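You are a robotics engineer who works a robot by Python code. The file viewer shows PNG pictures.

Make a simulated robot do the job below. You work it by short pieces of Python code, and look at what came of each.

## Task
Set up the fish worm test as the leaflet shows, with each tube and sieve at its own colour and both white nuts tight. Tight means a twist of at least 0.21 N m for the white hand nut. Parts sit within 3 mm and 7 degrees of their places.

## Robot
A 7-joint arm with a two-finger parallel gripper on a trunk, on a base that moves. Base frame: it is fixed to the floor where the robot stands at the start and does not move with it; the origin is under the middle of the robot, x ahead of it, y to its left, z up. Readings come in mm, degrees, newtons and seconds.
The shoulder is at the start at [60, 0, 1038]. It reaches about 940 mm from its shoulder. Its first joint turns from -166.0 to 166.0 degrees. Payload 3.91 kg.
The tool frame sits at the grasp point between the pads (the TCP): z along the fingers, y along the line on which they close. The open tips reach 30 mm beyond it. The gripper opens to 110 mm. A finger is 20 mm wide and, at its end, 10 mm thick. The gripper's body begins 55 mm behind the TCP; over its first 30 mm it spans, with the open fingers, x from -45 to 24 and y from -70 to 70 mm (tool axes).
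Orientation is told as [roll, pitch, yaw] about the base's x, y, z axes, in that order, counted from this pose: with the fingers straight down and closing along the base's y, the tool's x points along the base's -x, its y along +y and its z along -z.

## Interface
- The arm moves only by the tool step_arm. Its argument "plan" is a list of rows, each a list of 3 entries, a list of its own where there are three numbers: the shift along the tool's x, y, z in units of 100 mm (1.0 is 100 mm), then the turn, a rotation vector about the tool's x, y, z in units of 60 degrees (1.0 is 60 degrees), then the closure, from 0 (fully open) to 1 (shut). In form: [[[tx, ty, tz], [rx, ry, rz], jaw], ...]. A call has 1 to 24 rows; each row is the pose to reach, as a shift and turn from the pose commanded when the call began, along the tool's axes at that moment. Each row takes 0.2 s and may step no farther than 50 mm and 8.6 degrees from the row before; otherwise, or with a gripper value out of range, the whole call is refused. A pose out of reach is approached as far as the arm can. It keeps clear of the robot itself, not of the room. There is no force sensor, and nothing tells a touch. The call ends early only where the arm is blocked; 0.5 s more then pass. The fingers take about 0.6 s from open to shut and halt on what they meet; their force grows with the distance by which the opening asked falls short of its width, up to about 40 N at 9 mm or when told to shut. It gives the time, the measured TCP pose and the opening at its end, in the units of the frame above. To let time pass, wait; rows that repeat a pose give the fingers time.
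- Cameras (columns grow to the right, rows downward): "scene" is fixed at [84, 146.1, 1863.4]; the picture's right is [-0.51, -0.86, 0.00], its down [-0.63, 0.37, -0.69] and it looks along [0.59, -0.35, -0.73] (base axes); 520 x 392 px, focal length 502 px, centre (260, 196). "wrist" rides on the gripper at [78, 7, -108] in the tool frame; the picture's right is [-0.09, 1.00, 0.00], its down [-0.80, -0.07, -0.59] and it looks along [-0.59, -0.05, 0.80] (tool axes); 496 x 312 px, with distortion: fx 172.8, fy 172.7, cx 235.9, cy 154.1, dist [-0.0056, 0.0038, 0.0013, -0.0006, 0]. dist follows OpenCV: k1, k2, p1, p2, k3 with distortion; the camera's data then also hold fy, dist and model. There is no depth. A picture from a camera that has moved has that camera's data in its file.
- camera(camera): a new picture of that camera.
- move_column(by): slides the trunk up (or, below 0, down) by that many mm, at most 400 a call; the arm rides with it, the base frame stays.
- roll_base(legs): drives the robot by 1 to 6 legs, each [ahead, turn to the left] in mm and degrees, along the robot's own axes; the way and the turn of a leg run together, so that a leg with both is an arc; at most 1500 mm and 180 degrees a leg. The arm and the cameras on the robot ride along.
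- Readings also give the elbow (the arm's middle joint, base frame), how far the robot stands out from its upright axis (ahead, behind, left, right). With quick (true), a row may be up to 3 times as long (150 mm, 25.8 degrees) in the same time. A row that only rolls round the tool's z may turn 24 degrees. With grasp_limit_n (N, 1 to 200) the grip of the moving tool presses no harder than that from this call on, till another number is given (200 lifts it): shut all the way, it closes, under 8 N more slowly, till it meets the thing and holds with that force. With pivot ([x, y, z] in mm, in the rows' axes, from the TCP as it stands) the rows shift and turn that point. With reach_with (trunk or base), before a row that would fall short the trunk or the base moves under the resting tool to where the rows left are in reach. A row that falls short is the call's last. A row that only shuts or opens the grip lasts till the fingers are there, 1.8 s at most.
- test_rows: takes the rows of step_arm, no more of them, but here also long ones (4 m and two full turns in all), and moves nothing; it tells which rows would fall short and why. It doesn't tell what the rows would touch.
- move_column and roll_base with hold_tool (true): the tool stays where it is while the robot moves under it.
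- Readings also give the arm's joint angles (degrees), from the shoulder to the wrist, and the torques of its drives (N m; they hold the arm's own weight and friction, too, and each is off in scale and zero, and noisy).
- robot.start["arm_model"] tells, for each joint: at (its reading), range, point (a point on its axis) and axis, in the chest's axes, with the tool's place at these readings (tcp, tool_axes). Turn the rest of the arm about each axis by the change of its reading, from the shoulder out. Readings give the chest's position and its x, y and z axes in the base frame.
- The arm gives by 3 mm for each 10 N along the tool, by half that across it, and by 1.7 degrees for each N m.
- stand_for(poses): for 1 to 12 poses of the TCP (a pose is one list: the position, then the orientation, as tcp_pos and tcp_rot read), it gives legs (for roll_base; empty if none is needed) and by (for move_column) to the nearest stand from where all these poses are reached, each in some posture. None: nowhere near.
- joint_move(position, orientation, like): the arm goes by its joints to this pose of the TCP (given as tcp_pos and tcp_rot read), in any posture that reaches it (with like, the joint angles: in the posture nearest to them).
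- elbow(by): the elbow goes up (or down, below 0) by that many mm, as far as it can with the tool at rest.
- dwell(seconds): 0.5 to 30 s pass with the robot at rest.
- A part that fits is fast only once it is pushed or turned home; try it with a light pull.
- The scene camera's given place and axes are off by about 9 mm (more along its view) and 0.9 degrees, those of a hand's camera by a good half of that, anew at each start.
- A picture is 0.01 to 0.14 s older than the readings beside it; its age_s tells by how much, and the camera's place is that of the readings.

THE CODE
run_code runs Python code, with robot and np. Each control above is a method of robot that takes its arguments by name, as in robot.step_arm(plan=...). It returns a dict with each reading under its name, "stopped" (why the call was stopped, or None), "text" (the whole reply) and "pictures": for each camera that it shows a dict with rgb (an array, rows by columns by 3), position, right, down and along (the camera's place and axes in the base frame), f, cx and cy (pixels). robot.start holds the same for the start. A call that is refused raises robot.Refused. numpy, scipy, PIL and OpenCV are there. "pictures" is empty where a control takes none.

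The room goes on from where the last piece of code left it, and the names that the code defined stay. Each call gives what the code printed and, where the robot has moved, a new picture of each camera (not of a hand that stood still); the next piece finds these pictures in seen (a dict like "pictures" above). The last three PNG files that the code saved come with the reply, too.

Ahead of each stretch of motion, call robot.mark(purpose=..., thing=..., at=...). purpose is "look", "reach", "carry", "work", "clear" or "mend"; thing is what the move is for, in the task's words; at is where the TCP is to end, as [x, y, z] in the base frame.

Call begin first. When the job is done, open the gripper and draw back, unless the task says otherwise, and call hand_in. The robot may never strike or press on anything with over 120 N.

Request:
begin()

```text
The code runs in /workdir/runs/start0.
clock: 0.0
tcp_pos: [156.4, -293.2, 1144.6]
tcp_rot: [-0.1, 0.1, 0.0]
finger_gap: 110.1
joint angles: [19.6, -16.3, -42.1, 118.5, -11.3, 74.0, -57.4]
joint torques: [-0.75, -2.55, 1.51, -7.9, -0.11, 0.01, 0.0]
elbow: [-23.5, 1.7, 1411.4]
trunk travel left (down, up): [-483.0, 127.0]
robot x, y, heading: [-2.4, -1.8, 0.1]
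stands out: [250.0, 250.0, 258.0, 363.0]
chest position: [-0.2, -0.1, 1037.9]
chest axes: [[1.0, 0.0, 0.0], [0.0, 1.0, 0.0], [0.0, 0.0, 1.0]]
at 0 s; pictures: scene, wrist
```

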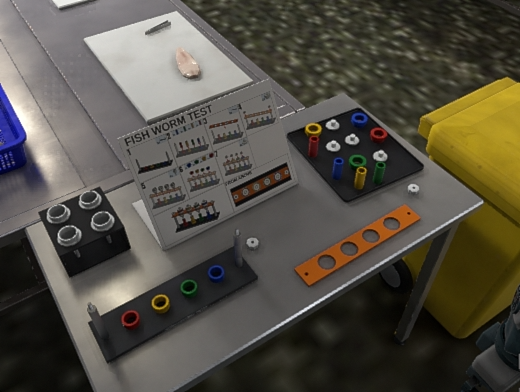

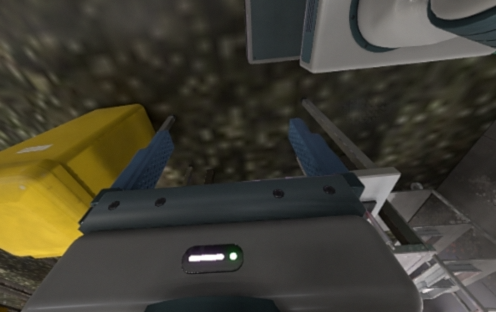

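```python
from PIL import Image
import cv2, json
print(robot.start.keys())
print(robot.start['arm_model'])
p=robot.start['pictures']
for k,v in p.items():
    print(k,{a:b for a,b in v.items() if a!='rgb'})
def up(img,box,s,name):
    x0,y0,x1,y1=box
    im=Image.fromarray(img[y0:y1,x0:x1]).resize(((x1-x0)*s,(y1-y0)*s),Image.LANCZOS)
    im.save(name)
sc=p['scene']['rgb']
up(sc,(110,70,310,260),6,'a.png')
up(sc,(270,90,470,300),5,'b.png')
up(sc,(20,170,290,392),5,'c.png')
```

```text
dict_keys(['stopped', 'text', 'clock', 'tcp_pos', 'tcp_rot', 'finger_gap', 'joint angles', 'joint torques', 'elbow', 'trunk travel left (down, up)', 'robot x, y, heading', 'stands out', 'chest position', 'chest axes', 'pictures', 'arm_model'])
{'at': [19.55, -16.28, -42.14, 118.53, -11.28, 73.98, -57.37], 'range': [[-164.0, 164.0], [-84.0, 118.0], [-147.0, 147.0], [2.0, 147.0], [-164.0, 164.0], [-115.0, 115.0], [-172.0, 172.0]], 'point': [[60.0, 0.0, -159.9], [60.0, 0.0, 0.1], [29.9, 10.7, 109.5], [-23.5, 2.7, 372.7], [33.9, -100.5, 377.4], [157.2, -293.2, 311.7], [157.2, -293.2, 241.7]], 'axis': [[0.0, 0.0, -1.0], [0.3347, 0.9423, 0.0], [-0.2641, 0.0938, 0.9599], [0.8551, 0.4832, 0.188], [0.5181, -0.8095, -0.276], [0.8422, 0.5391, -0.0001], [-0.0001, 0.0, -1.0]], 'slides': [False, False, False, False, False, False, False], 'tcp': [157.2, -293.2, 106.7], 'tool_axes': [[-1.0, 0.0001, 0.0001], [0.0001, 1.0, 0.0], [-0.0001, 0.0, -1.0]]}
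scene {'position': array([  84. ,  146.1, 1863.4]), 'right': array([-0.511 , -0.8596,  0.    ]), 'down': array([-0.6253,  0.3718, -0.6861]), 'along': array([ 0.5898, -0.3506, -0.7275]), 'f': 501.6, 'cx': 260.0, 'cy': 196.0, 'age_s': 0.07}
wrist {'position': array([  78.7, -286.7, 1252.7]), 'right': array([ 0.0886,  0.9961, -0.    ]), 'down': array([ 0.8016, -0.0713,  0.5937]), 'along': array([ 0.5913, -0.0525, -0.8047]), 'f': 172.8, 'cx': 235.9, 'cy': 154.1, 'fy': 172.7, 'dist': array([-0.0056,  0.0038,  0.0013, -0.0006,  0.    ]), 'model': 'radial', 'age_s': 0.099}
at 0 s; pictures: a.png, b.png, c.png
```

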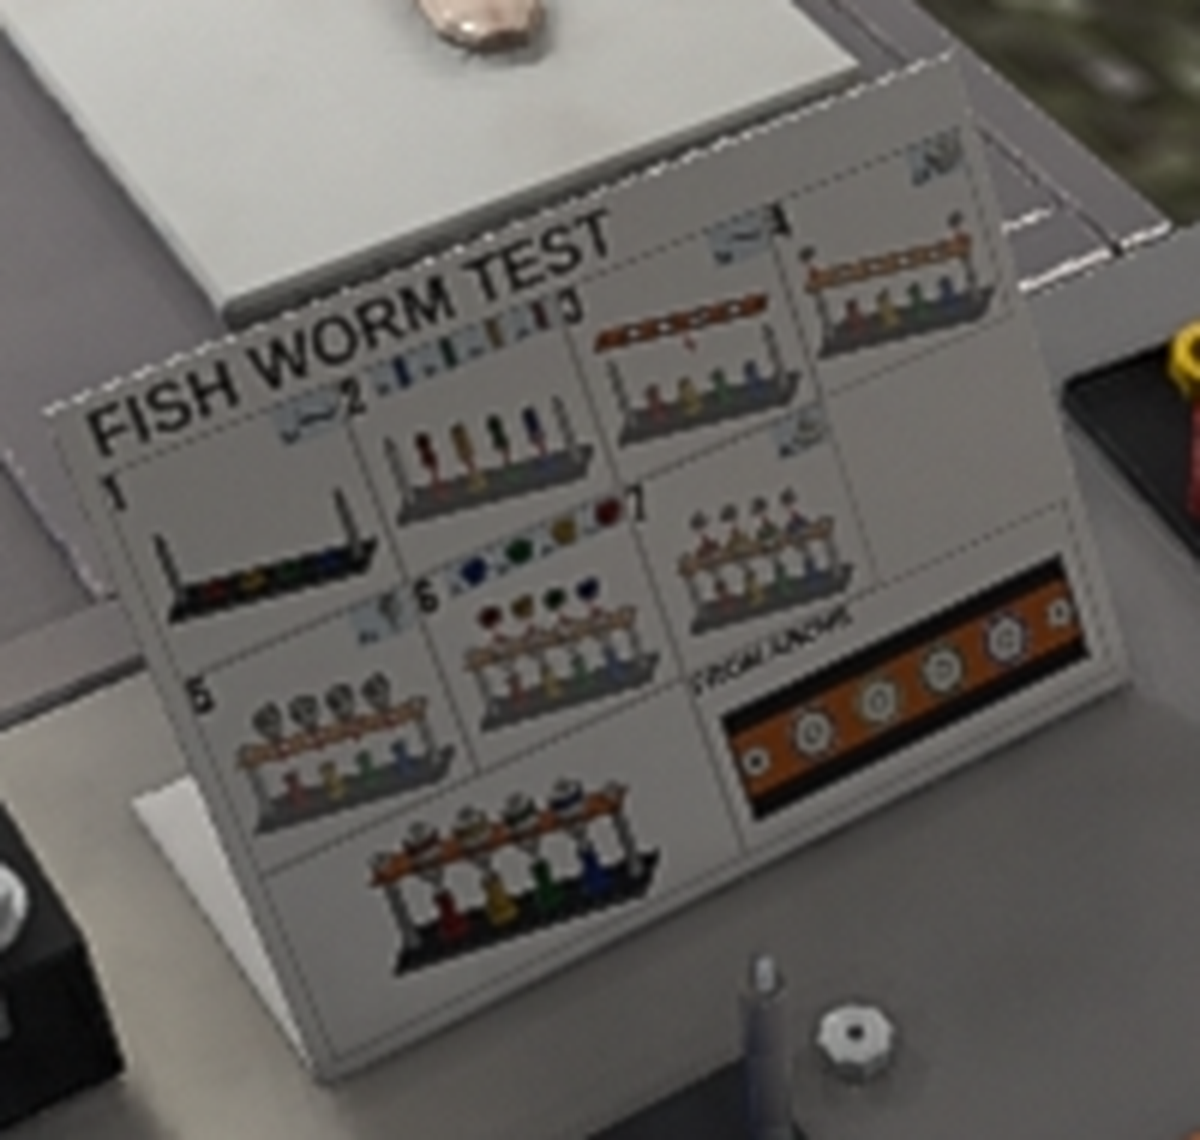

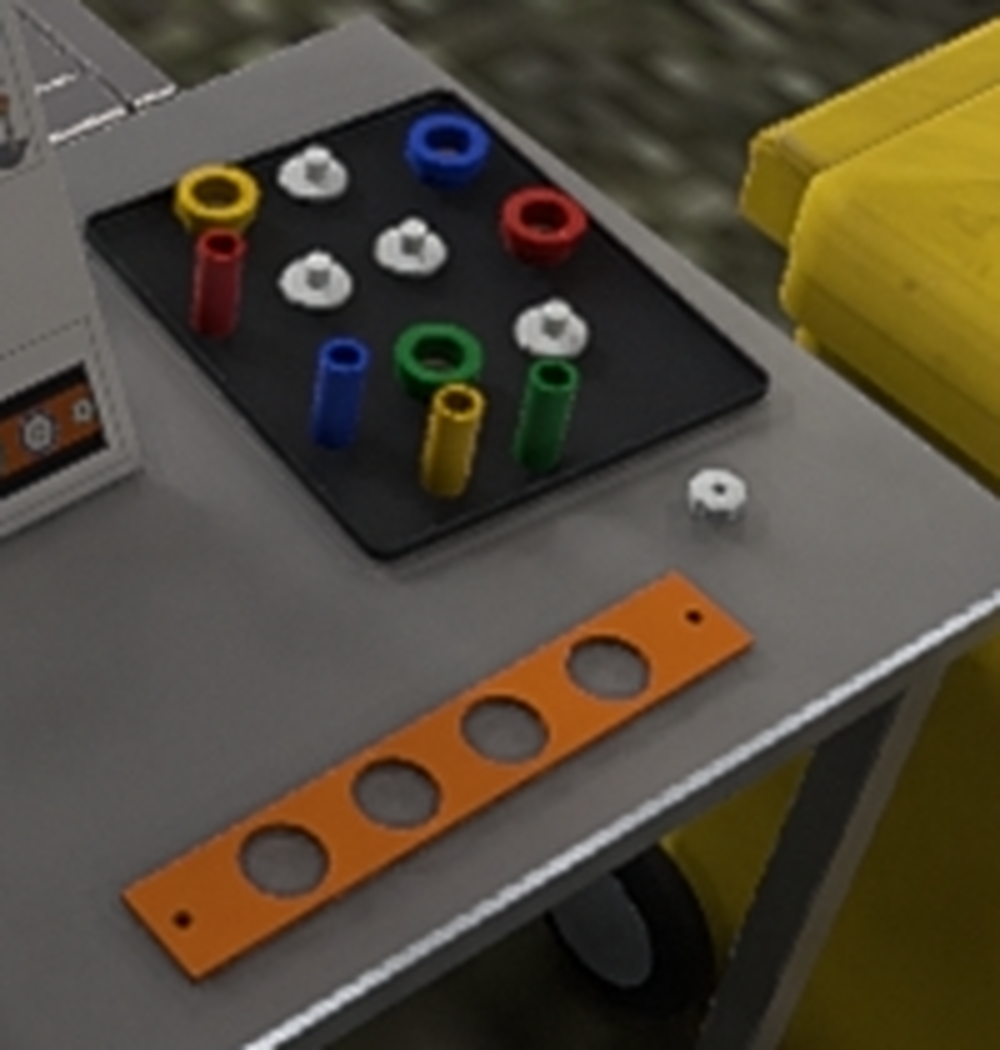

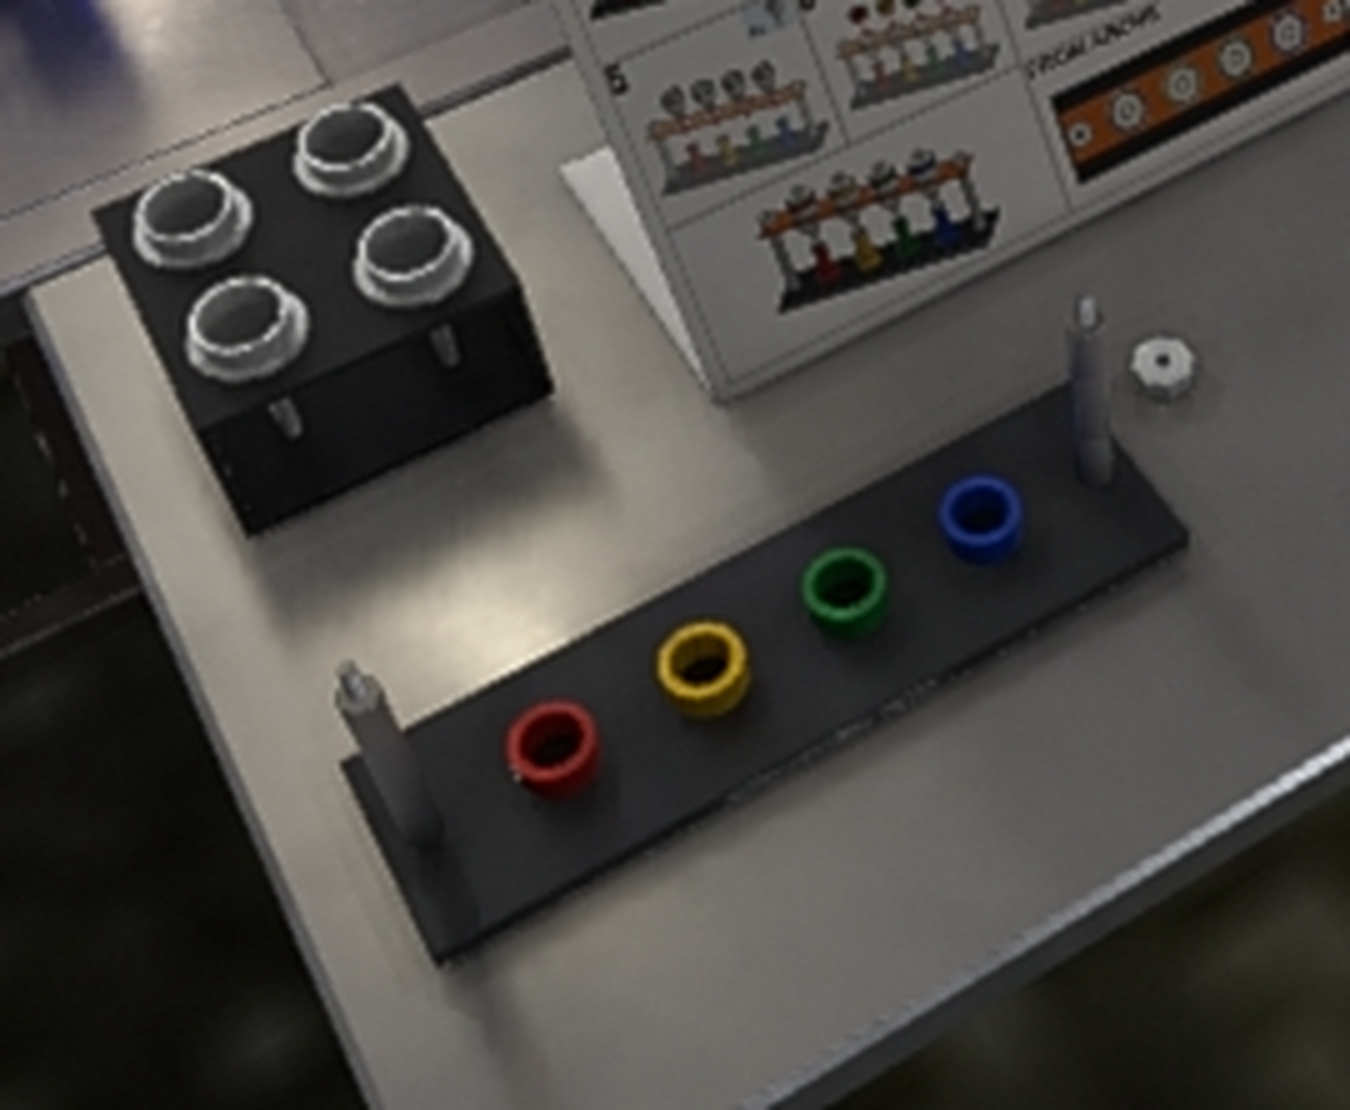

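```python
S=p['scene']
def ray(c,u,v):
    if 'dist' in c:
        K=np.array([[c['f'],0,c['cx']],[0,c['fy'],c['cy']],[0,0,1]])
        x,y=cv2.undistortPoints(np.array([[[u,v]]],float),K,np.array(c['dist'],float))[0,0]
    else:
        x,y=(u-c['cx'])/c['f'],(v-c['cy'])/c['f']
    d=np.array(c['along'])+x*np.array(c['right'])+y*np.array(c['down'])
    return d/np.linalg.norm(d)
def hit(c,u,v,z):
    d=ray(c,u,v);o=np.array(c['position'])
    return o+d*(z-o[2])/d[2]
up(sc,(370,170,520,392),5,'a.png')
up(sc,(0,0,520,392),3,'b.png')
np.set_printoptions(precision=1,suppress=True)
print(hit(S,400,343,0))
for z in (750,800,850,900):
    print(z,hit(S,483,203,z),hit(S,345,94,z),hit(S,25,229,z),hit(S,447,227,z), hit(S,172,391,z))
```

```text
[ 613.6 -820.3    0. ]
750 [ 618.6 -952.9  750. ] [1277.6 -936.8  750. ] [1219.6  256.5  750. ] [ 605.6 -791.1  750. ] [572.7  84.2 750. ]
800 [ 594.6 -903.6  800. ] [1224.  -888.2  800. ] [1168.6  251.5  800. ] [ 582.1 -749.   800. ] [550.7  87.  800. ]
850 [ 570.6 -854.2  850. ] [1170.4 -839.5  850. ] [1117.6  246.5  850. ] [ 558.7 -707.   850. ] [528.8  89.8 850. ]
900 [ 546.6 -804.9  900. ] [1116.8 -790.9  900. ] [1066.6  241.6  900. ] [ 535.3 -664.9  900. ] [506.8  92.6 900. ]
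at 0 s; pictures: a.png, b.png
```

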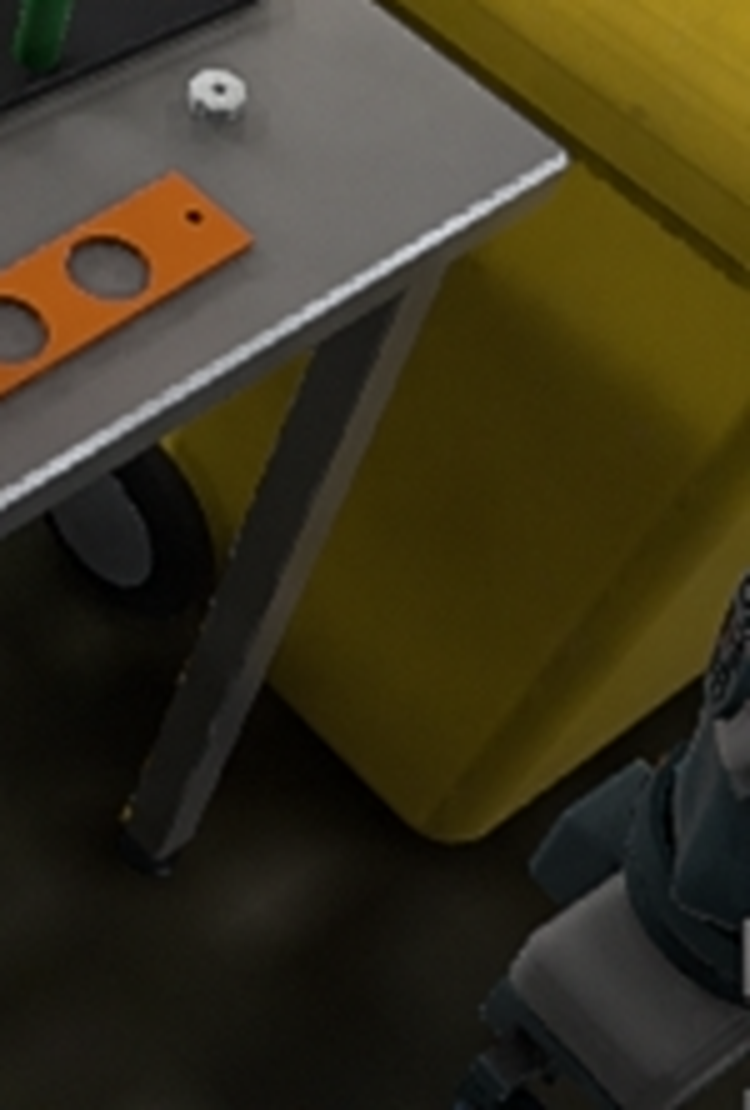

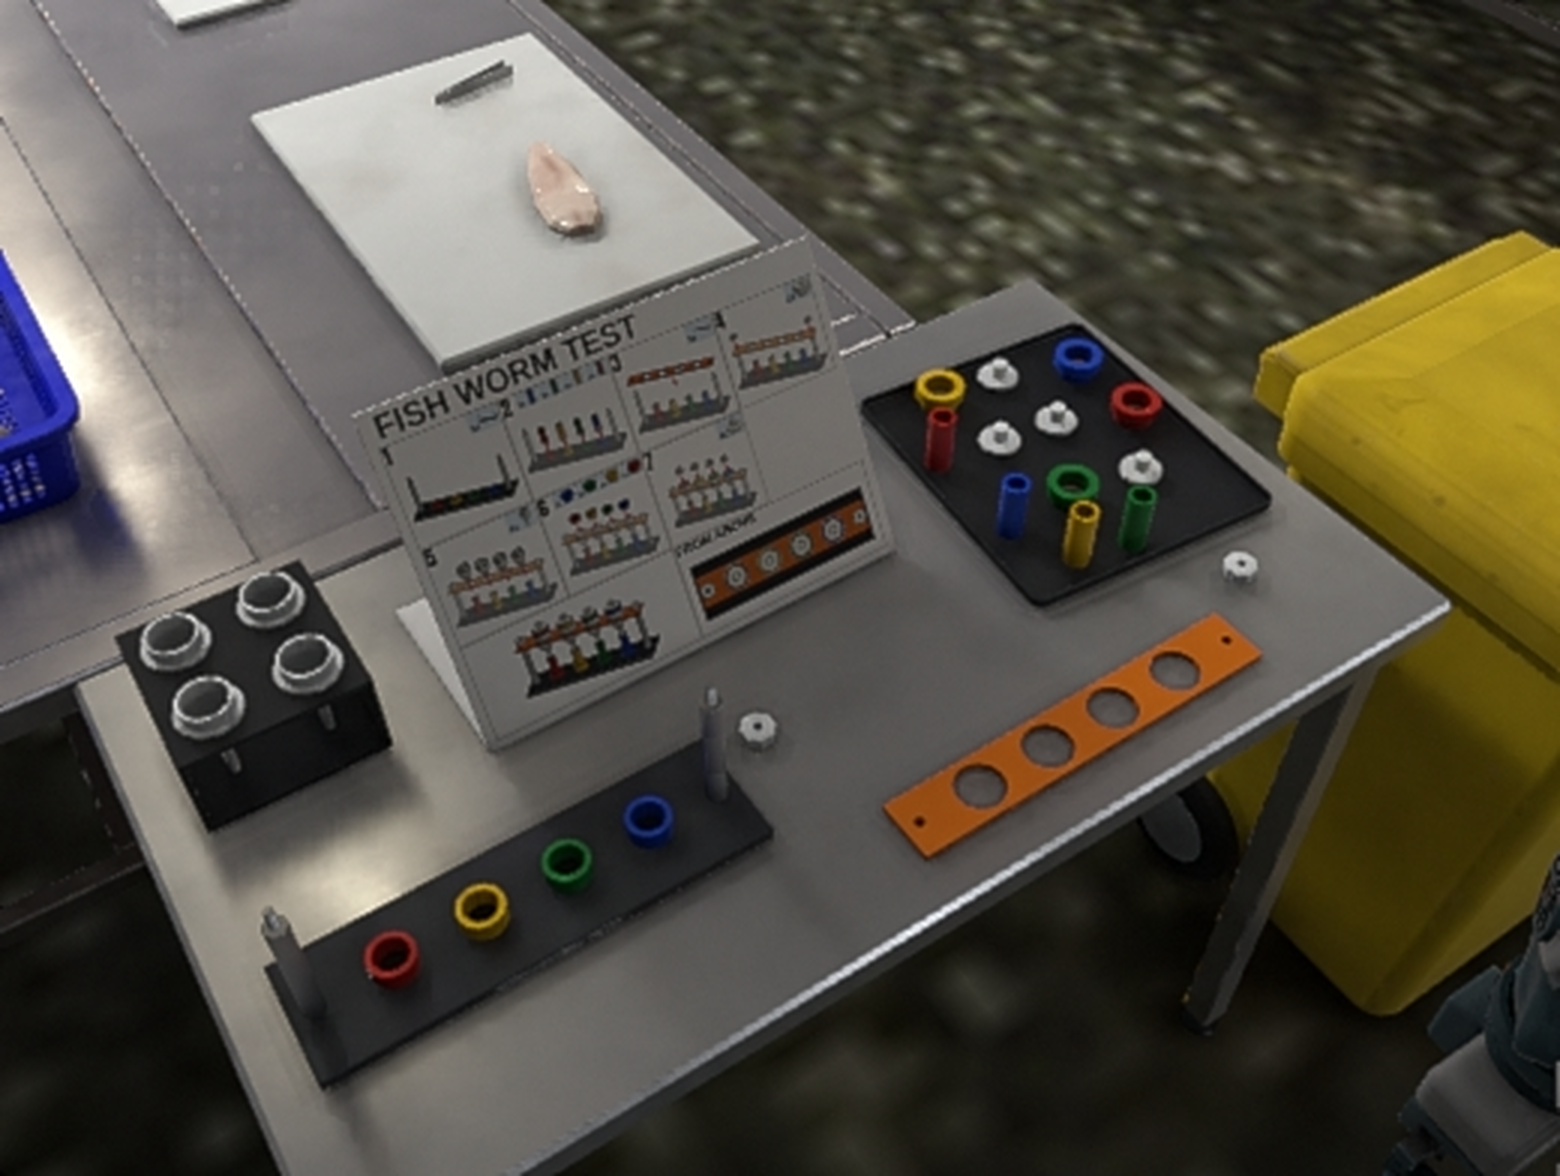

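```python
Z=850
def P(name,u,v,z): 
    print(name,hit(S,u/3,v/3,z))
for n,u,v,h in [('base c1',265,970,8),('c2',323,1080,8),('c3',773,828,8),
 ('postL foot',311,1008,8),('postR foot',717,790,8),
 ('red sock',391,955,30),('yel sock',482,906,30),('grn',566,859,30),('blu',648,816,30),
 ('nut1',757,726,14),('nut2',1241,564,14),('plate hole L',919,821,5),('plate hole R',1226,640,5),
 ('pl h1',980,786,5),('pl h2',1048,745,5),('pl h3',1112,707,5),('pl h4',1175,670,5),
 ('pl c1',884,808,5),('pl c2',927,856,5),
 ('red tube foot',938,464,3),('blue',1011,531,3),('yel',1077,561,3),('grn',1133,542,3),
 ('sv y',940,385,20),('sv b',1078,354,20),('sv r',1136,400,20),('sv g',1072,480,20),
 ('lid',998,375,8),('lid',1056,418,8),('lid',1000,438,8),('lid',1141,467,8),
 ('rack foot',209,829,0),('rack foot',392,748,0),('leaf',492,748,0),('leaf',893,552,0),('leaf back',397,607,0),
 ('tray',1040,602,8),('tray',1270,497,8),('tray',1075,323,8),('tray',862,402,8)]:
    P(n,u,v,Z+h)
def height(c,foot,u,v):
    d=ray(c,u,v);o=np.array(c['position'])
    t=np.dot(foot[:2]-o[:2],d[:2])/np.dot(d[:2],d[:2])
    return o+t*d
print(height(S,hit(S,311/3,1008/3,858),269/3,912/3),height(S,hit(S,311/3,1008/3,858),275/3,928/3))
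print(height(S,hit(S,717/3,790/3,858),712/3,690/3),height(S,hit(S,717/3,790/3,858),712/3,706/3))
print(height(S,hit(S,1011/3,531/3,853),1016/3,483/3))
print(height(S,hit(S,209/3,829/3,850),180/3,766/3))
for u,v in [(208,700),(174,636),(271,594),(308,657)]: print(hit(S,u/3,v/3,950))
```

```text
base c1 [759.7 188.4 858. ]
c2 [655.  179.9 858. ]
c3 [ 675.6 -199.   858. ]
postL foot [712.6 169.2 858. ]
postR foot [ 730.8 -178.6  858. ]
red sock [709.8 104.7 880. ]
yel sock [713.9  31.4 880. ]
grn [719.4 -40.4 880. ]
blu [ 722.5 -112.8  880. ]
nut1 [ 767.1 -237.5  864. ]
nut2 [ 702.2 -718.4  864. ]
plate hole L [ 623.2 -304.4  855. ]
plate hole R [ 643.4 -649.3  855. ]
pl h1 [ 626.1 -366.8  855. ]
pl h2 [ 631.1 -440.6  855. ]
pl h3 [ 635.6 -512.9  855. ]
pl h4 [ 639.8 -586.9  855. ]
pl c1 [ 648.1 -287.1  855. ]
pl c2 [ 592.6 -291.1  855. ]
red tube foot [ 969.  -563.9  853. ]
blue [ 854.6 -569.2  853. ]
yel [ 790.6 -598.3  853. ]
grn [ 783.4 -659.9  853. ]
sv y [1053.7 -623.9  870. ]
sv b [1021.4 -779.8  870. ]
sv r [ 930.7 -783.3  870. ]
sv g [ 868.3 -650.8  870. ]
lid [1047.8 -695.6  858. ]
lid [ 960.6 -705.   858. ]
lid [ 964.8 -636.9  858. ]
lid [ 857.9 -731.3  858. ]
rack foot [911.2 188.6 850. ]
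rack foot [913.3  32.9 850. ]
leaf [870.4 -39.4 850. ]
leaf [ 891.2 -458.2  850. ]
leaf back [1064.1  -28.9  850. ]
tray [ 763.1 -532.9  858. ]
tray [ 760.  -810.9  858. ]
tray [1077.9 -822.7  858. ]
tray [1084.  -547.5  858. ]
[712.6 167.5 988.3] [712.6 168.3 968.7]
[ 730.7 -178.7  986. ] [ 731.  -178.2  966.9]
[ 856.2 -567.5  914.9]
[911.3 187.6 933.7]
[949.2 150.6 950. ]
[1029.4  155.2  950. ]
[1034.8   73.1  950. ]
[952.2  69.2 950. ]
at 0 s; pictures: none, as the robot has not moved
```

```python
W=p['wrist']
up(W['rgb'],(60,60,400,240),4,'a.png')
src=np.float32([[352/3,414/3],[808/3,237/3],[893/3,552/3],[492/3,748/3]])
dst=np.float32([[0,0],[1470,0],[1470,1040],[0,1040]])
H=cv2.getPerspectiveTransform(src,dst)
acc=np.mean([robot.camera(camera='scene')['pictures']['scene']['rgb'].astype(float) for i in range(6)],0)
sc0=acc.astype(np.uint8)
im=cv2.warpPerspective(np.clip(acc*1.7,0,255).astype(np.uint8),H,(1470,1040),flags=cv2.INTER_CUBIC)
Image.fromarray(im).save('b.png')
up(np.clip(acc*1.5,0,255).astype(np.uint8),(295,105,425,200),10,'c.png')
```

```text
at 0 s; pictures: a.png, b.png, c.png
```

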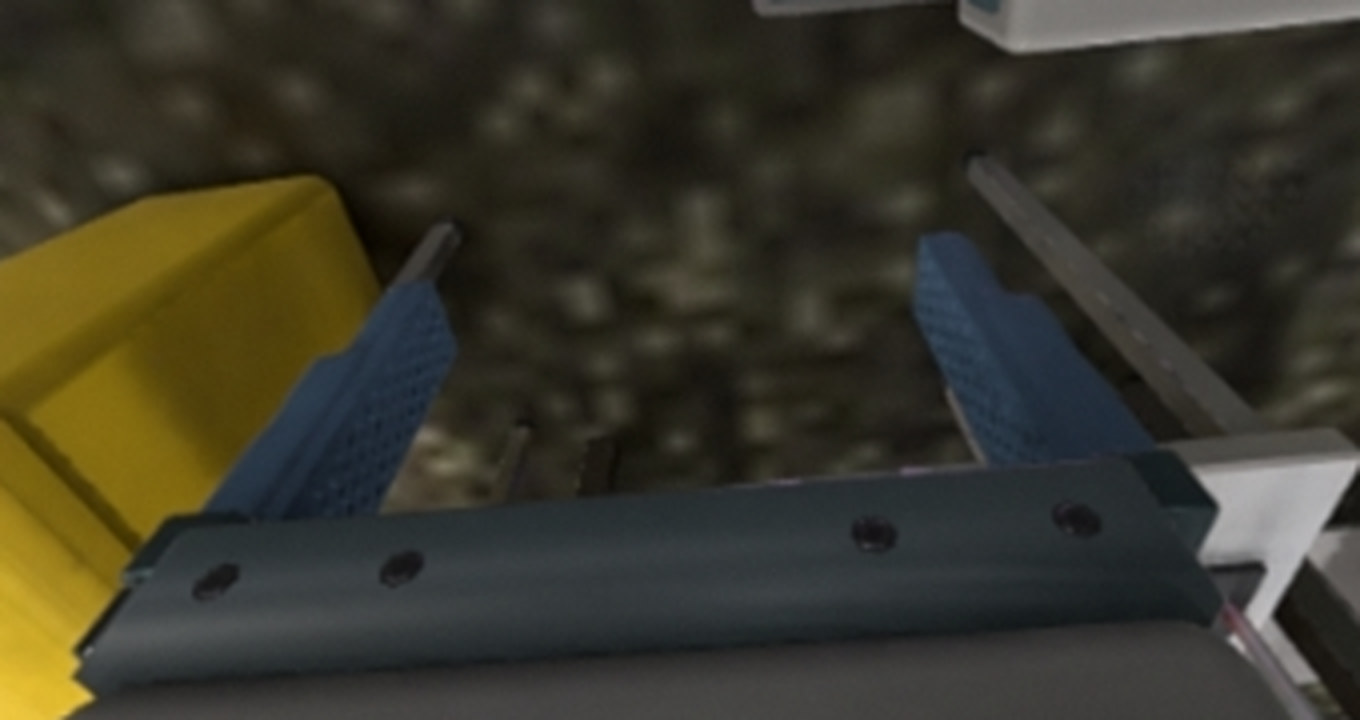

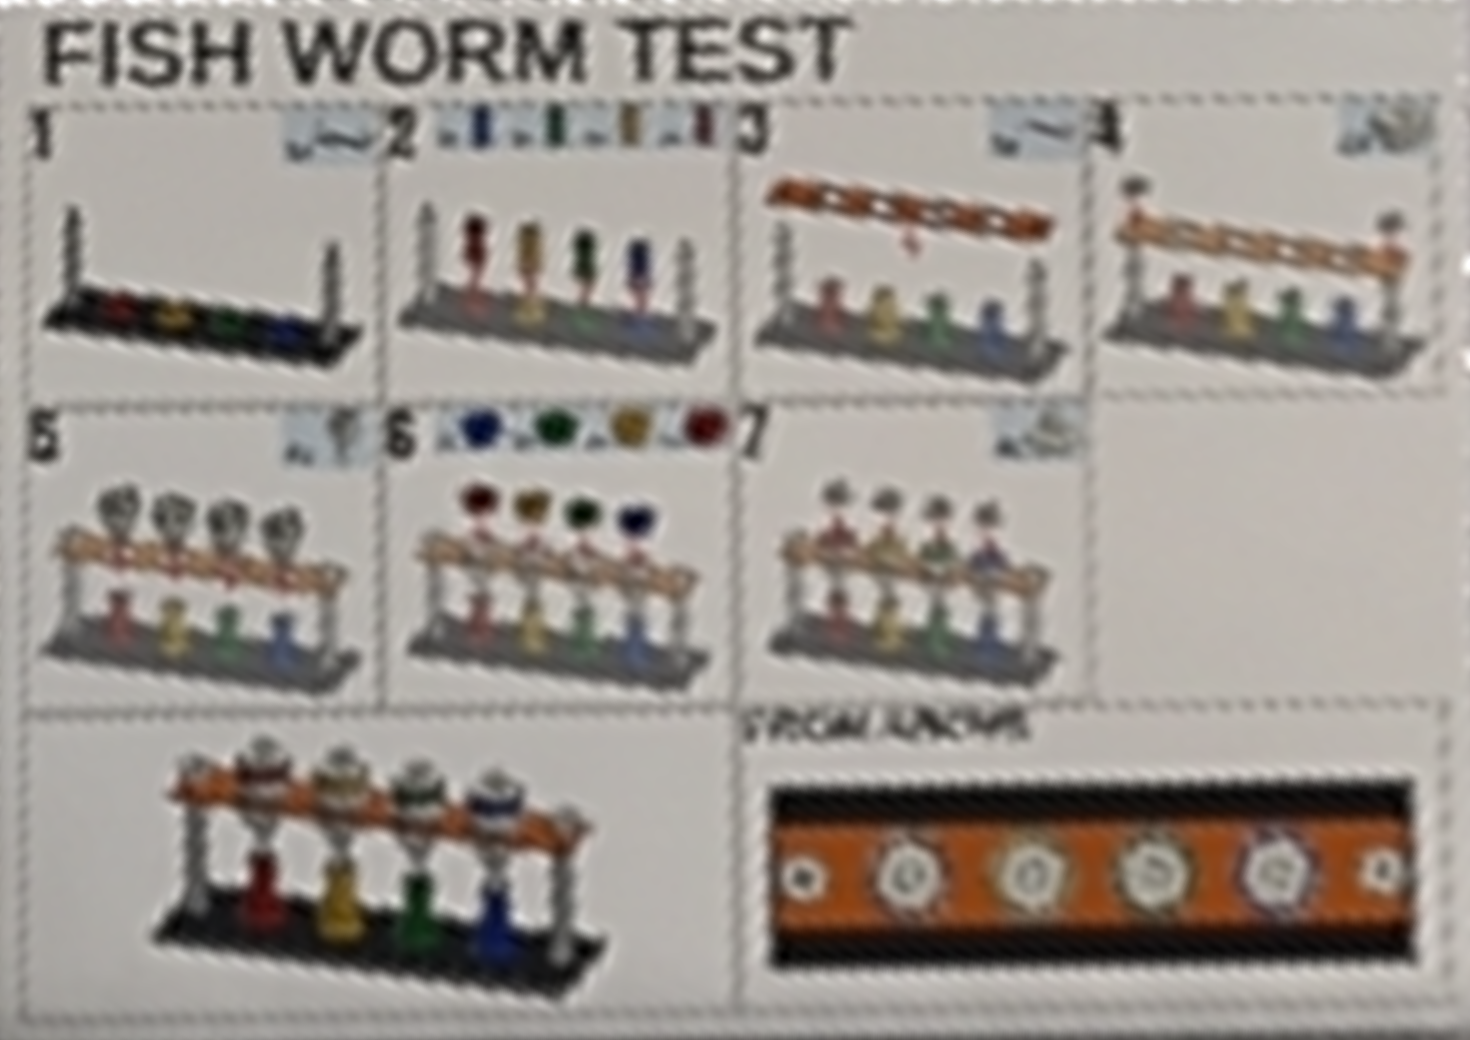

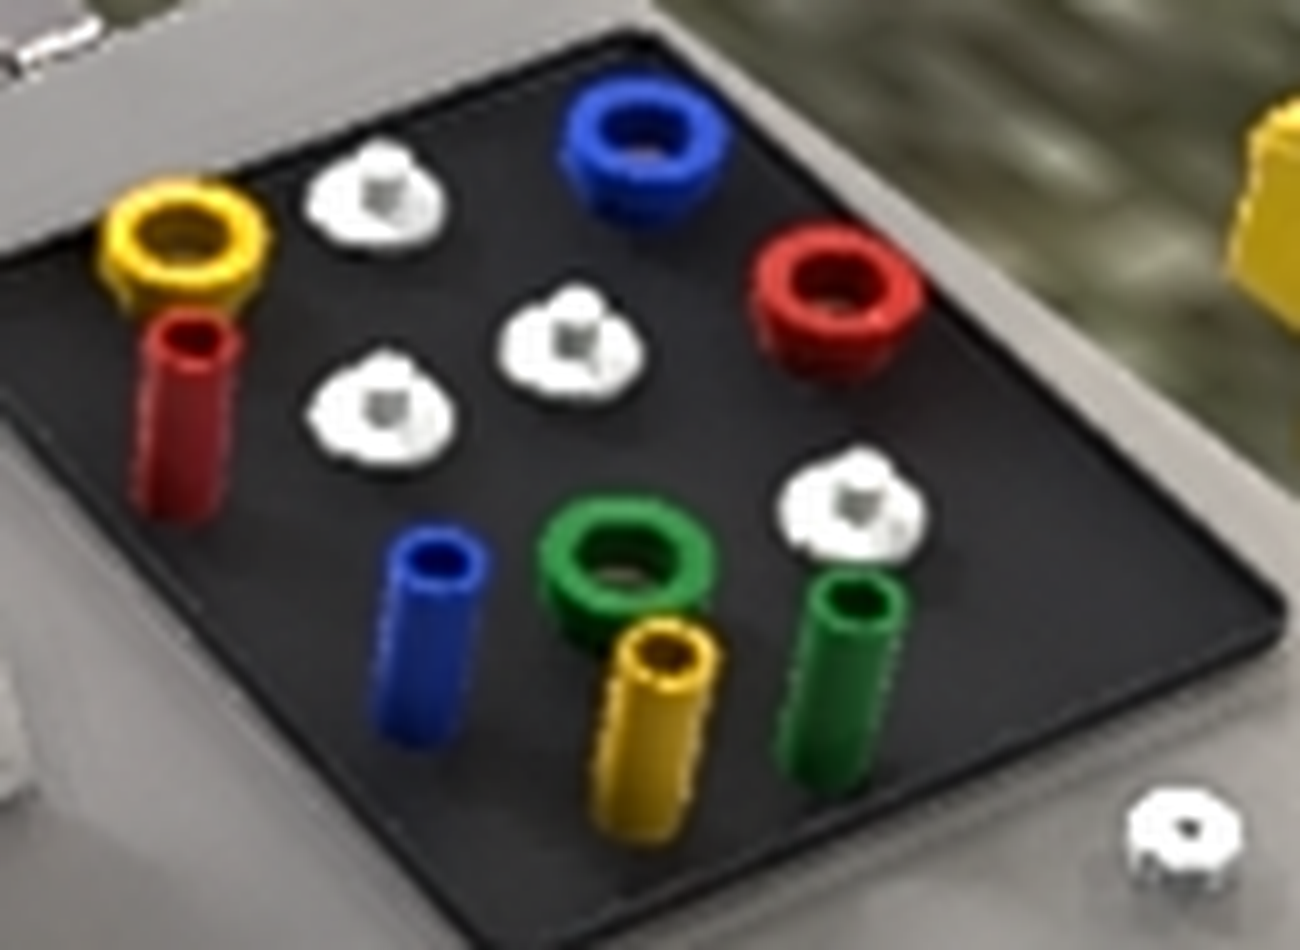

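```python
up(W['rgb'],(330,140,430,240),10,'a.png')
for z in (820,835,850,865,880):
    a=hit(S,483,202,z);b=hit(S,172,391,z); c=hit(S,25,229,z); d=hit(S,94,391,z)
    # corner
    A=np.array([b[:2]-a[:2],c[:2]-d[:2]]).T; t=np.linalg.solve(A,c[:2]-a[:2])
    print(z,a[:2]+t[0]*(b[:2]-a[:2]),hit(W,393,167,z),hit(W,399,173,z))
print(hit(W,303,100,0),hit(W,173,117,0))
print(hit(W,313,72,250),hit(W,313,72,300),hit(W,250,64,100))
```

```text
820 [535.5 224.8] [494.6 197.3 820. ] [524.3 229.5 820. ]
835 [529.  223.6] [480.2 180.5 835. ] [508.8 211.6 835. ]
850 [522.6 222.5] [465.8 163.7 850. ] [493.4 193.7 850. ]
865 [516.1 221.4] [451.3 146.9 865. ] [477.9 175.8 865. ]
880 [509.6 220.2] [436.9 130.1 880. ] [462.5 157.9 880. ]
[551.1 165.4  -0. ] [ 597.9 -824.     0. ]
[307.3 107.5 250. ] [295.9  87.8 300. ] [ 263.6 -218.   100. ]
at 0 s; pictures: a.png
```

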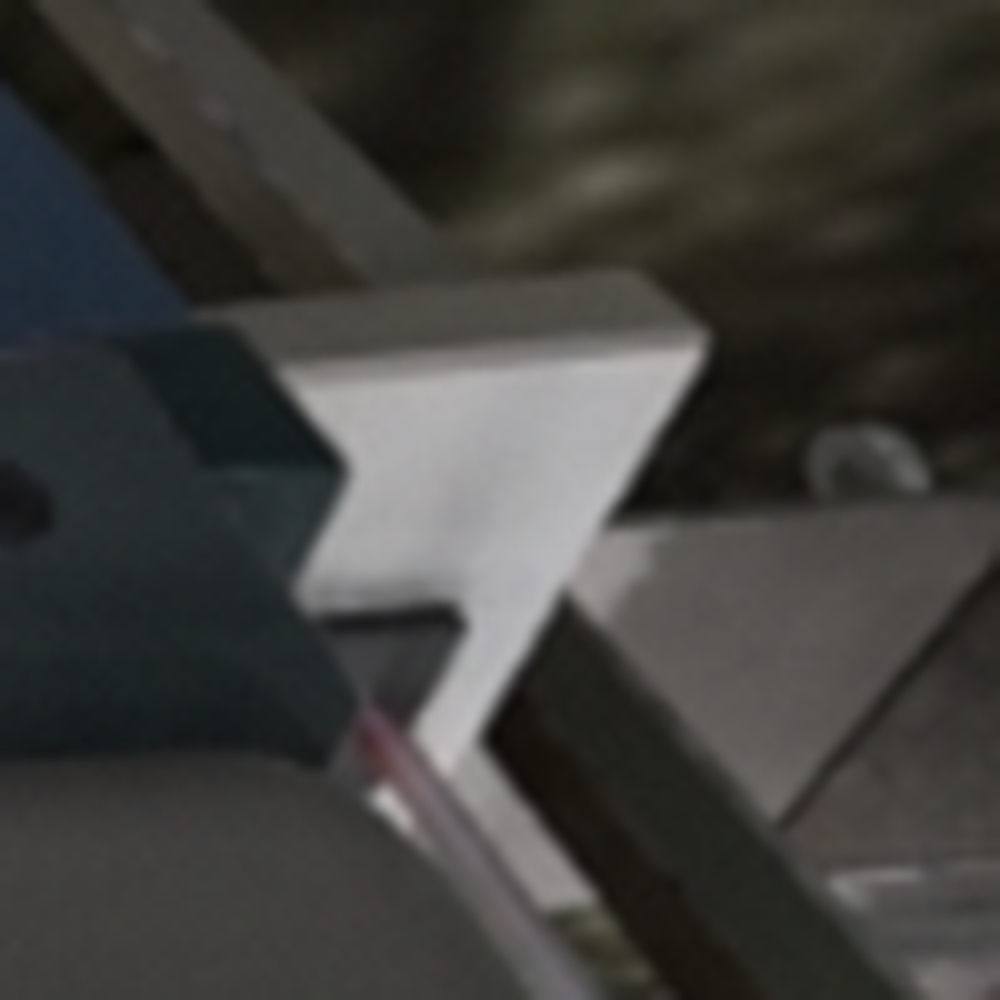

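```python
up(W['rgb'],(230,0,496,100),5,'a.png')
Z=828
pts={}
for n,u,v,h in [('postL',311,1008,8),('postR',717,790,8),
 ('kr',391,955,30),('ky',482,906,30),('kg',566,859,30),('kb',648,816,30),
 ('nut1',757,726,14),('nut2',1241,564,14),('plL',919,821,5),('plR',1226,640,5),
 ('tr',938,464,3),('tb',1011,531,3),('ty',1077,561,3),('tg',1133,542,3),
 ('sy',940,385,28),('sb',1078,354,28),('sr',1136,400,28),('sg',1072,480,28),
 ('l1',998,375,5),('l2',1056,418,5),('l3',1000,438,5),('l4',1141,467,5),
 ('f1',208,700,105),('f2',174,636,105),('f3',271,594,105),('f4',308,657,105),
 ('leafL',492,748,0),('leafR',893,552,0),('leafB',397,607,0),('tabR',1449,606,0),('tabM',516,1173,0)]:
    pts[n]=hit(S,u/3,v/3,Z+h); print(n,pts[n])
# leaflet top
for nm,(u,v),f in (('L',(352,414),'leafL'),('R',(808,237),'leafR')):
    d=ray(S,u/3,v/3);o=S['position']
    e=(pts['leafL']-pts['leafR']);e/=np.linalg.norm(e)
    t=np.dot(pts[f]-o,e)/np.dot(d,e);print(nm,o+t*d)
def pose(n,dz=40): return [float(pts[n][0]),float(pts[n][1]),float(pts[n][2]+dz),0,0,0]
for names in (['tr','tb','ty','tg','kr','kb','postL','nut2'],['sy','sb','sr','l1','kr'],['f1','f2','f3','f4','kb','postL']):
    r=robot.stand_for(poses=[pose(n) for n in names]);print(r['text'])
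```

```text
postL [726.3 169.7 836. ]
postR [ 744.9 -185.7  836. ]
kr [723.8 103.7 858. ]
ky [728.   28.8 858. ]
kg [733.6 -44.6 858. ]
kb [ 736.8 -118.6  858. ]
nut1 [ 782.1 -245.9  842. ]
nut2 [ 715.8 -737.5  842. ]
plL [ 634.9 -314.2  833. ]
plR [ 655.6 -666.6  833. ]
tr [ 988.2 -579.4  831. ]
tb [ 871.4 -584.8  831. ]
ty [ 806.  -614.5  831. ]
tg [ 798.6 -677.5  831. ]
sy [1067.4 -634.8  856. ]
sb [1034.7 -792.9  856. ]
sr [ 942.7 -796.4  856. ]
sg [ 879.4 -662.   856. ]
l1 [1071.7 -716.5  833. ]
l2 [ 982.4 -726.2  833. ]
l3 [ 986.7 -656.4  833. ]
l4 [ 877.1 -753.1  833. ]
f1 [965.3 150.7 933. ]
f2 [1047.   155.3  933. ]
f3 [1052.5   71.7  933. ]
f4 [968.4  67.7 933. ]
leafL [887.4 -43.5 828. ]
leafR [ 908.7 -471.3  828. ]
leafB [1085.4  -32.7  828. ]
tabR [ 583.8 -878.9  828. ]
tabM [538.4  88.6 828. ]
L [1063.2  -34.7 1077.3]
R [1060.9 -463.8 1100. ]
legs: [[0.0, -33.7], [540.8, 0.0], [0.0, 33.7]]
by: 100.0
legs: [[0.0, -40.6], [691.5, 0.0], [0.0, 40.6]]
by: 100.0
legs: [[0.0, -9.5], [456.2, 0.0], [0.0, 9.5]]
by: -100.0
at 0 s; pictures: scene, wrist, a.png
```

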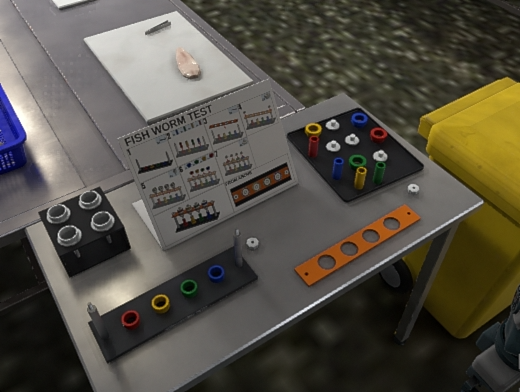

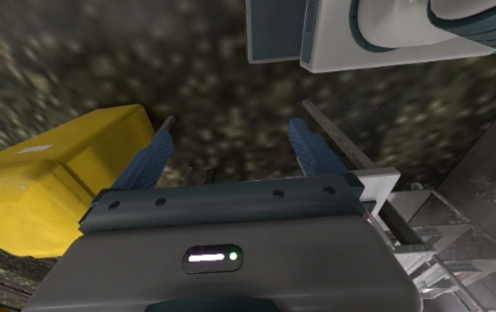

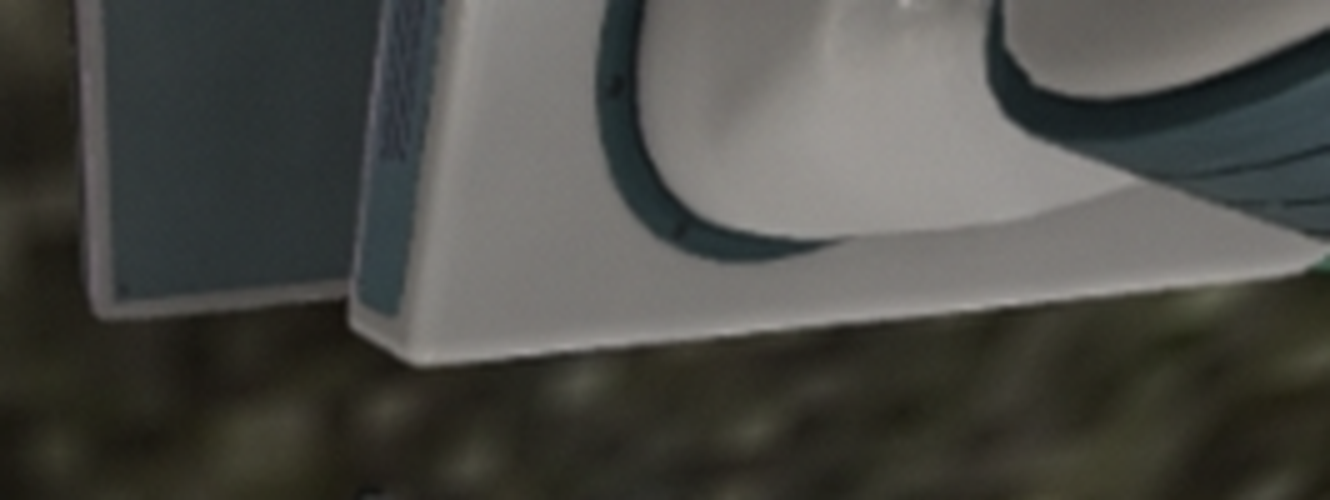

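```python
for z in (700,750,780,800,850): print(z,hit(W,313,72,z),hit(W,491,54,z),hit(W,301,65,z-80))
for z in (150,200,250,300): print(z,hit(W,250,64,z))
from scipy.spatial.transform import Rotation as Rot
R0=np.diag([-1.,1,-1])
def Rm(rpy): return Rot.from_euler('xyz',rpy,degrees=True).as_matrix()@R0
def rpy(R): return Rot.from_matrix(R@R0.T).as_euler('xyz',degrees=True)
cur=robot.start
def row(p0,Ra,p1,Rb,j):
    return [list(map(float,Ra.T@(np.array(p1)-p0)/100)),list(map(float,Rot.from_matrix(Ra.T@Rb).as_rotvec(degrees=True)/60)),float(j)]
p0=np.array(cur['tcp_pos']);Ra=Rm(cur['tcp_rot'])
for x in (650,700,740,770,790):
    r=robot.test_rows(plan=[row(p0,Ra,[x,0,900],Rm([0,0,0]),0)]);print(x,r['text'])
```

```text
700 [204.7 -69.4 700. ] [202.4 411.8 700. ] [197.8 -81.2 620. ]
750 [193.3 -89.1 750. ] [191.2 348.6 750. ] [188.4 -97.5 670. ]
780 [ 186.5 -100.9  780. ] [184.5 310.7 780. ] [ 182.7 -107.2  700. ]
800 [ 181.9 -108.7  800. ] [180.1 285.4 800. ] [ 179.  -113.7  720. ]
850 [ 170.5 -128.4  850. ] [168.9 222.2 850. ] [ 169.6 -129.9  770. ]
150 [ 255.6 -221.   150. ]
200 [ 247.5 -223.9  200. ]
250 [ 239.5 -226.9  250. ]
300 [ 231.5 -229.9  300. ]
650 every row is in reach
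700 every row is in reach
740 every row is in reach
770 every row is in reach
790 every row is in reach
at 0 s; pictures: scene, wrist
```

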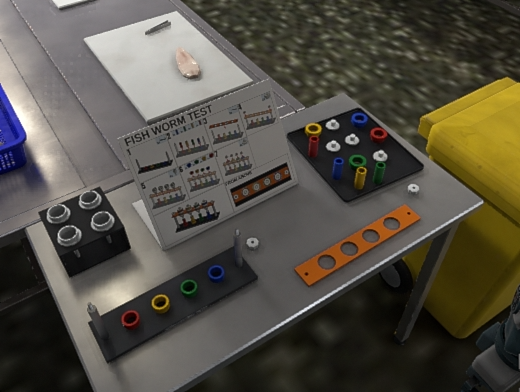

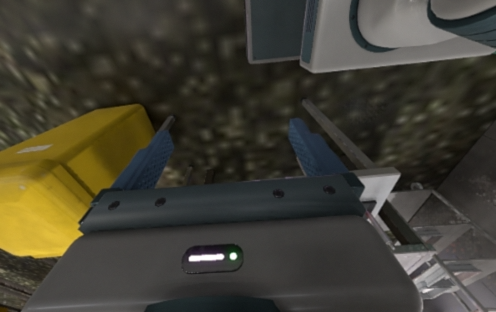

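```python
from scipy.optimize import least_squares
def sim_legs(s,legs):
    x,y,h=s;h=np.radians(h);out=[]
    for L,t in legs:
        t=np.radians(t)
        for i in range(20):
            x+=L/20*np.cos(h+t/40);y+=L/20*np.sin(h+t/40);h+=t/20;out.append((x,y,np.degrees(h)))
    return np.array(out)
f=lambda q: sim_legs((0,0,0),[[q[0],q[1]],[q[0],2.7-q[1]]])[-1,:2]-np.array([380,-178])
q=least_squares(f,[200,-50]).x;print(q)
VIEWS=[]
LAST={}
def rec(r,tag):
    global LAST
    LAST=r
    w=r['pictures'].get('wrist') if r.get('pictures') else None
    if w is None: w=robot.camera(camera='wrist')['pictures']['wrist']
    s=r['pictures'].get('scene') if r.get('pictures') else None
    VIEWS.append(dict(tag=tag,w=w,s=s,p=np.array(r['tcp_pos'],float),R=Rm(r['tcp_rot']),gap=r['finger_gap'],r={k:v for k,v in r.items() if k!='pictures'}))
    print(len(VIEWS)-1,tag,'t',r['clock'],r['tcp_pos'],r['tcp_rot'],'gap',r['finger_gap'],'stop',r['stopped'])
rec(robot.start,'start')
robot.mark(purpose='reach',thing='tubes on the tray',at=[550,-464,1245])
r=robot.move_column(by=100);print(r['text'])
r=robot.roll_base(legs=[[float(q[0]),float(q[1])],[float(q[0]),float(2.7-q[1])]]);print(r['text'])
rec(r,'standA')
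```

```text
[217.5 -51.5]
0 start t 0.0 [156.4, -293.2, 1144.6] [-0.1, 0.1, 0.0] gap 110.1 stop None
clock: 1.8
tcp_pos: [156.2, -293.2, 1245.0]
tcp_rot: [-0.1, 0.1, 0.0]
finger_gap: 110.1
joint angles: [19.6, -16.3, -42.0, 118.3, -11.3, 74.3, -57.3]
joint torques: [-0.78, -3.12, 1.72, -8.05, -0.14, 0.07, 0.07]
elbow: [-23.4, 2.9, 1507.1]
trunk travel left (down, up): [-583.0, 27.0]
robot x, y, heading: [-2.4, -1.8, 0.1]
stands out: [250.0, 250.0, 258.0, 363.0]
chest position: [-0.0, -1.1, 1135.5]
chest axes: [[1.0, 0.0, 0.0], [0.0, 1.0, -0.0001], [0.0, 0.0001, 1.0]]
clock: 7.0
tcp_pos: [557.9, -458.5, 1245.2]
tcp_rot: [0.0, 0.1, 3.7]
finger_gap: 110.1
joint angles: [19.7, -16.4, -42.0, 118.3, -11.3, 74.3, -57.3]
joint torques: [-0.79, -2.72, 1.52, -7.74, -0.03, -0.04, -0.04]
elbow: [358.3, -176.1, 1508.1]
trunk travel left (down, up): [-581.0, 29.0]
robot x, y, heading: [381.6, -174.7, 3.5]
stands out: [259.0, 253.0, 258.0, 363.0]
chest position: [381.5, -175.5, 1136.2]
chest axes: [[0.9979, 0.065, 0.0002], [-0.065, 0.9979, 0.0], [-0.0002, 0.0, 1.0]]
1 standA t 7.0 [557.9, -458.5, 1245.2] [0.0, 0.1, 3.7] gap 110.1 stop None
at 7 s; pictures: scene, wrist
```

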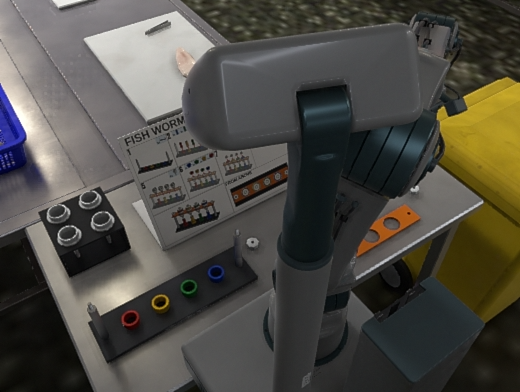

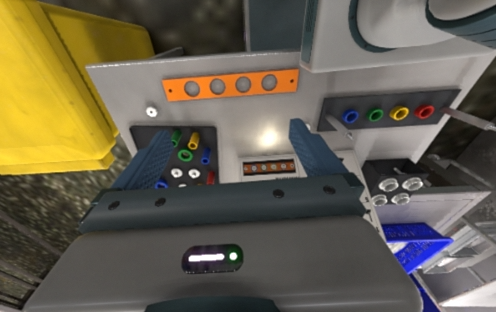

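```python
W=VIEWS[1]['w']
from PIL import ImageDraw
def zoom(img,box,s,name,marks=None,gain=1.0,grid=10,curves=None):
    x0,y0,x1,y1=box
    a=np.clip(img.astype(float)*gain,0,255).astype(np.uint8)
    im=Image.fromarray(a[y0:y1,x0:x1]).resize(((x1-x0)*s,(y1-y0)*s),Image.BICUBIC)
    d=ImageDraw.Draw(im)
    T=lambda u,v:((u-x0+.5)*s,(v-y0+.5)*s)
    if grid:
        for u in range((x0//grid+1)*grid,x1,grid):
            X=T(u,0)[0];d.line([(X,0),(X,8)],fill=(255,255,0));d.text((X+2,8),str(u),fill=(255,255,0))
        for v in range((y0//grid+1)*grid,y1,grid):
            Y=T(0,v)[1];d.line([(0,Y),(8,Y)],fill=(255,255,0));d.text((10,Y-5),str(v),fill=(255,255,0))
    for m in (marks if marks is not None else []):
        X,Y=T(m[0],m[1]);d.line([(X-4,Y),(X+4,Y)],fill=(255,0,255));d.line([(X,Y-4),(X,Y+4)],fill=(255,0,255))
    for c in (curves or []):
        for u,v in c:
            X,Y=T(u,v);d.ellipse([X-1,Y-1,X+1,Y+1],fill=(0,255,255))
    if name: im.save(name)
    return im
zoom(W['rgb'],(130,60,310,195),8,'a.png',gain=1.2)
zoom(W['rgb'],(300,80,470,215),8,'b.png',gain=1.2)
print({k:v for k,v in W.items() if k!='rgb'})
```

```text
{'position': array([ 478.9, -456.7, 1353.9]), 'right': array([ 0.,  1., -0.]), 'down': array([ 0.8, -0. ,  0.6]), 'along': array([ 0.6, -0. , -0.8]), 'f': 172.8, 'cx': 235.9, 'cy': 154.1, 'fy': 172.7, 'dist': array([-0.,  0.,  0., -0.,  0.]), 'model': 'radial', 'age_s': 0.1}
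at 7 s; pictures: a.png, b.png
```

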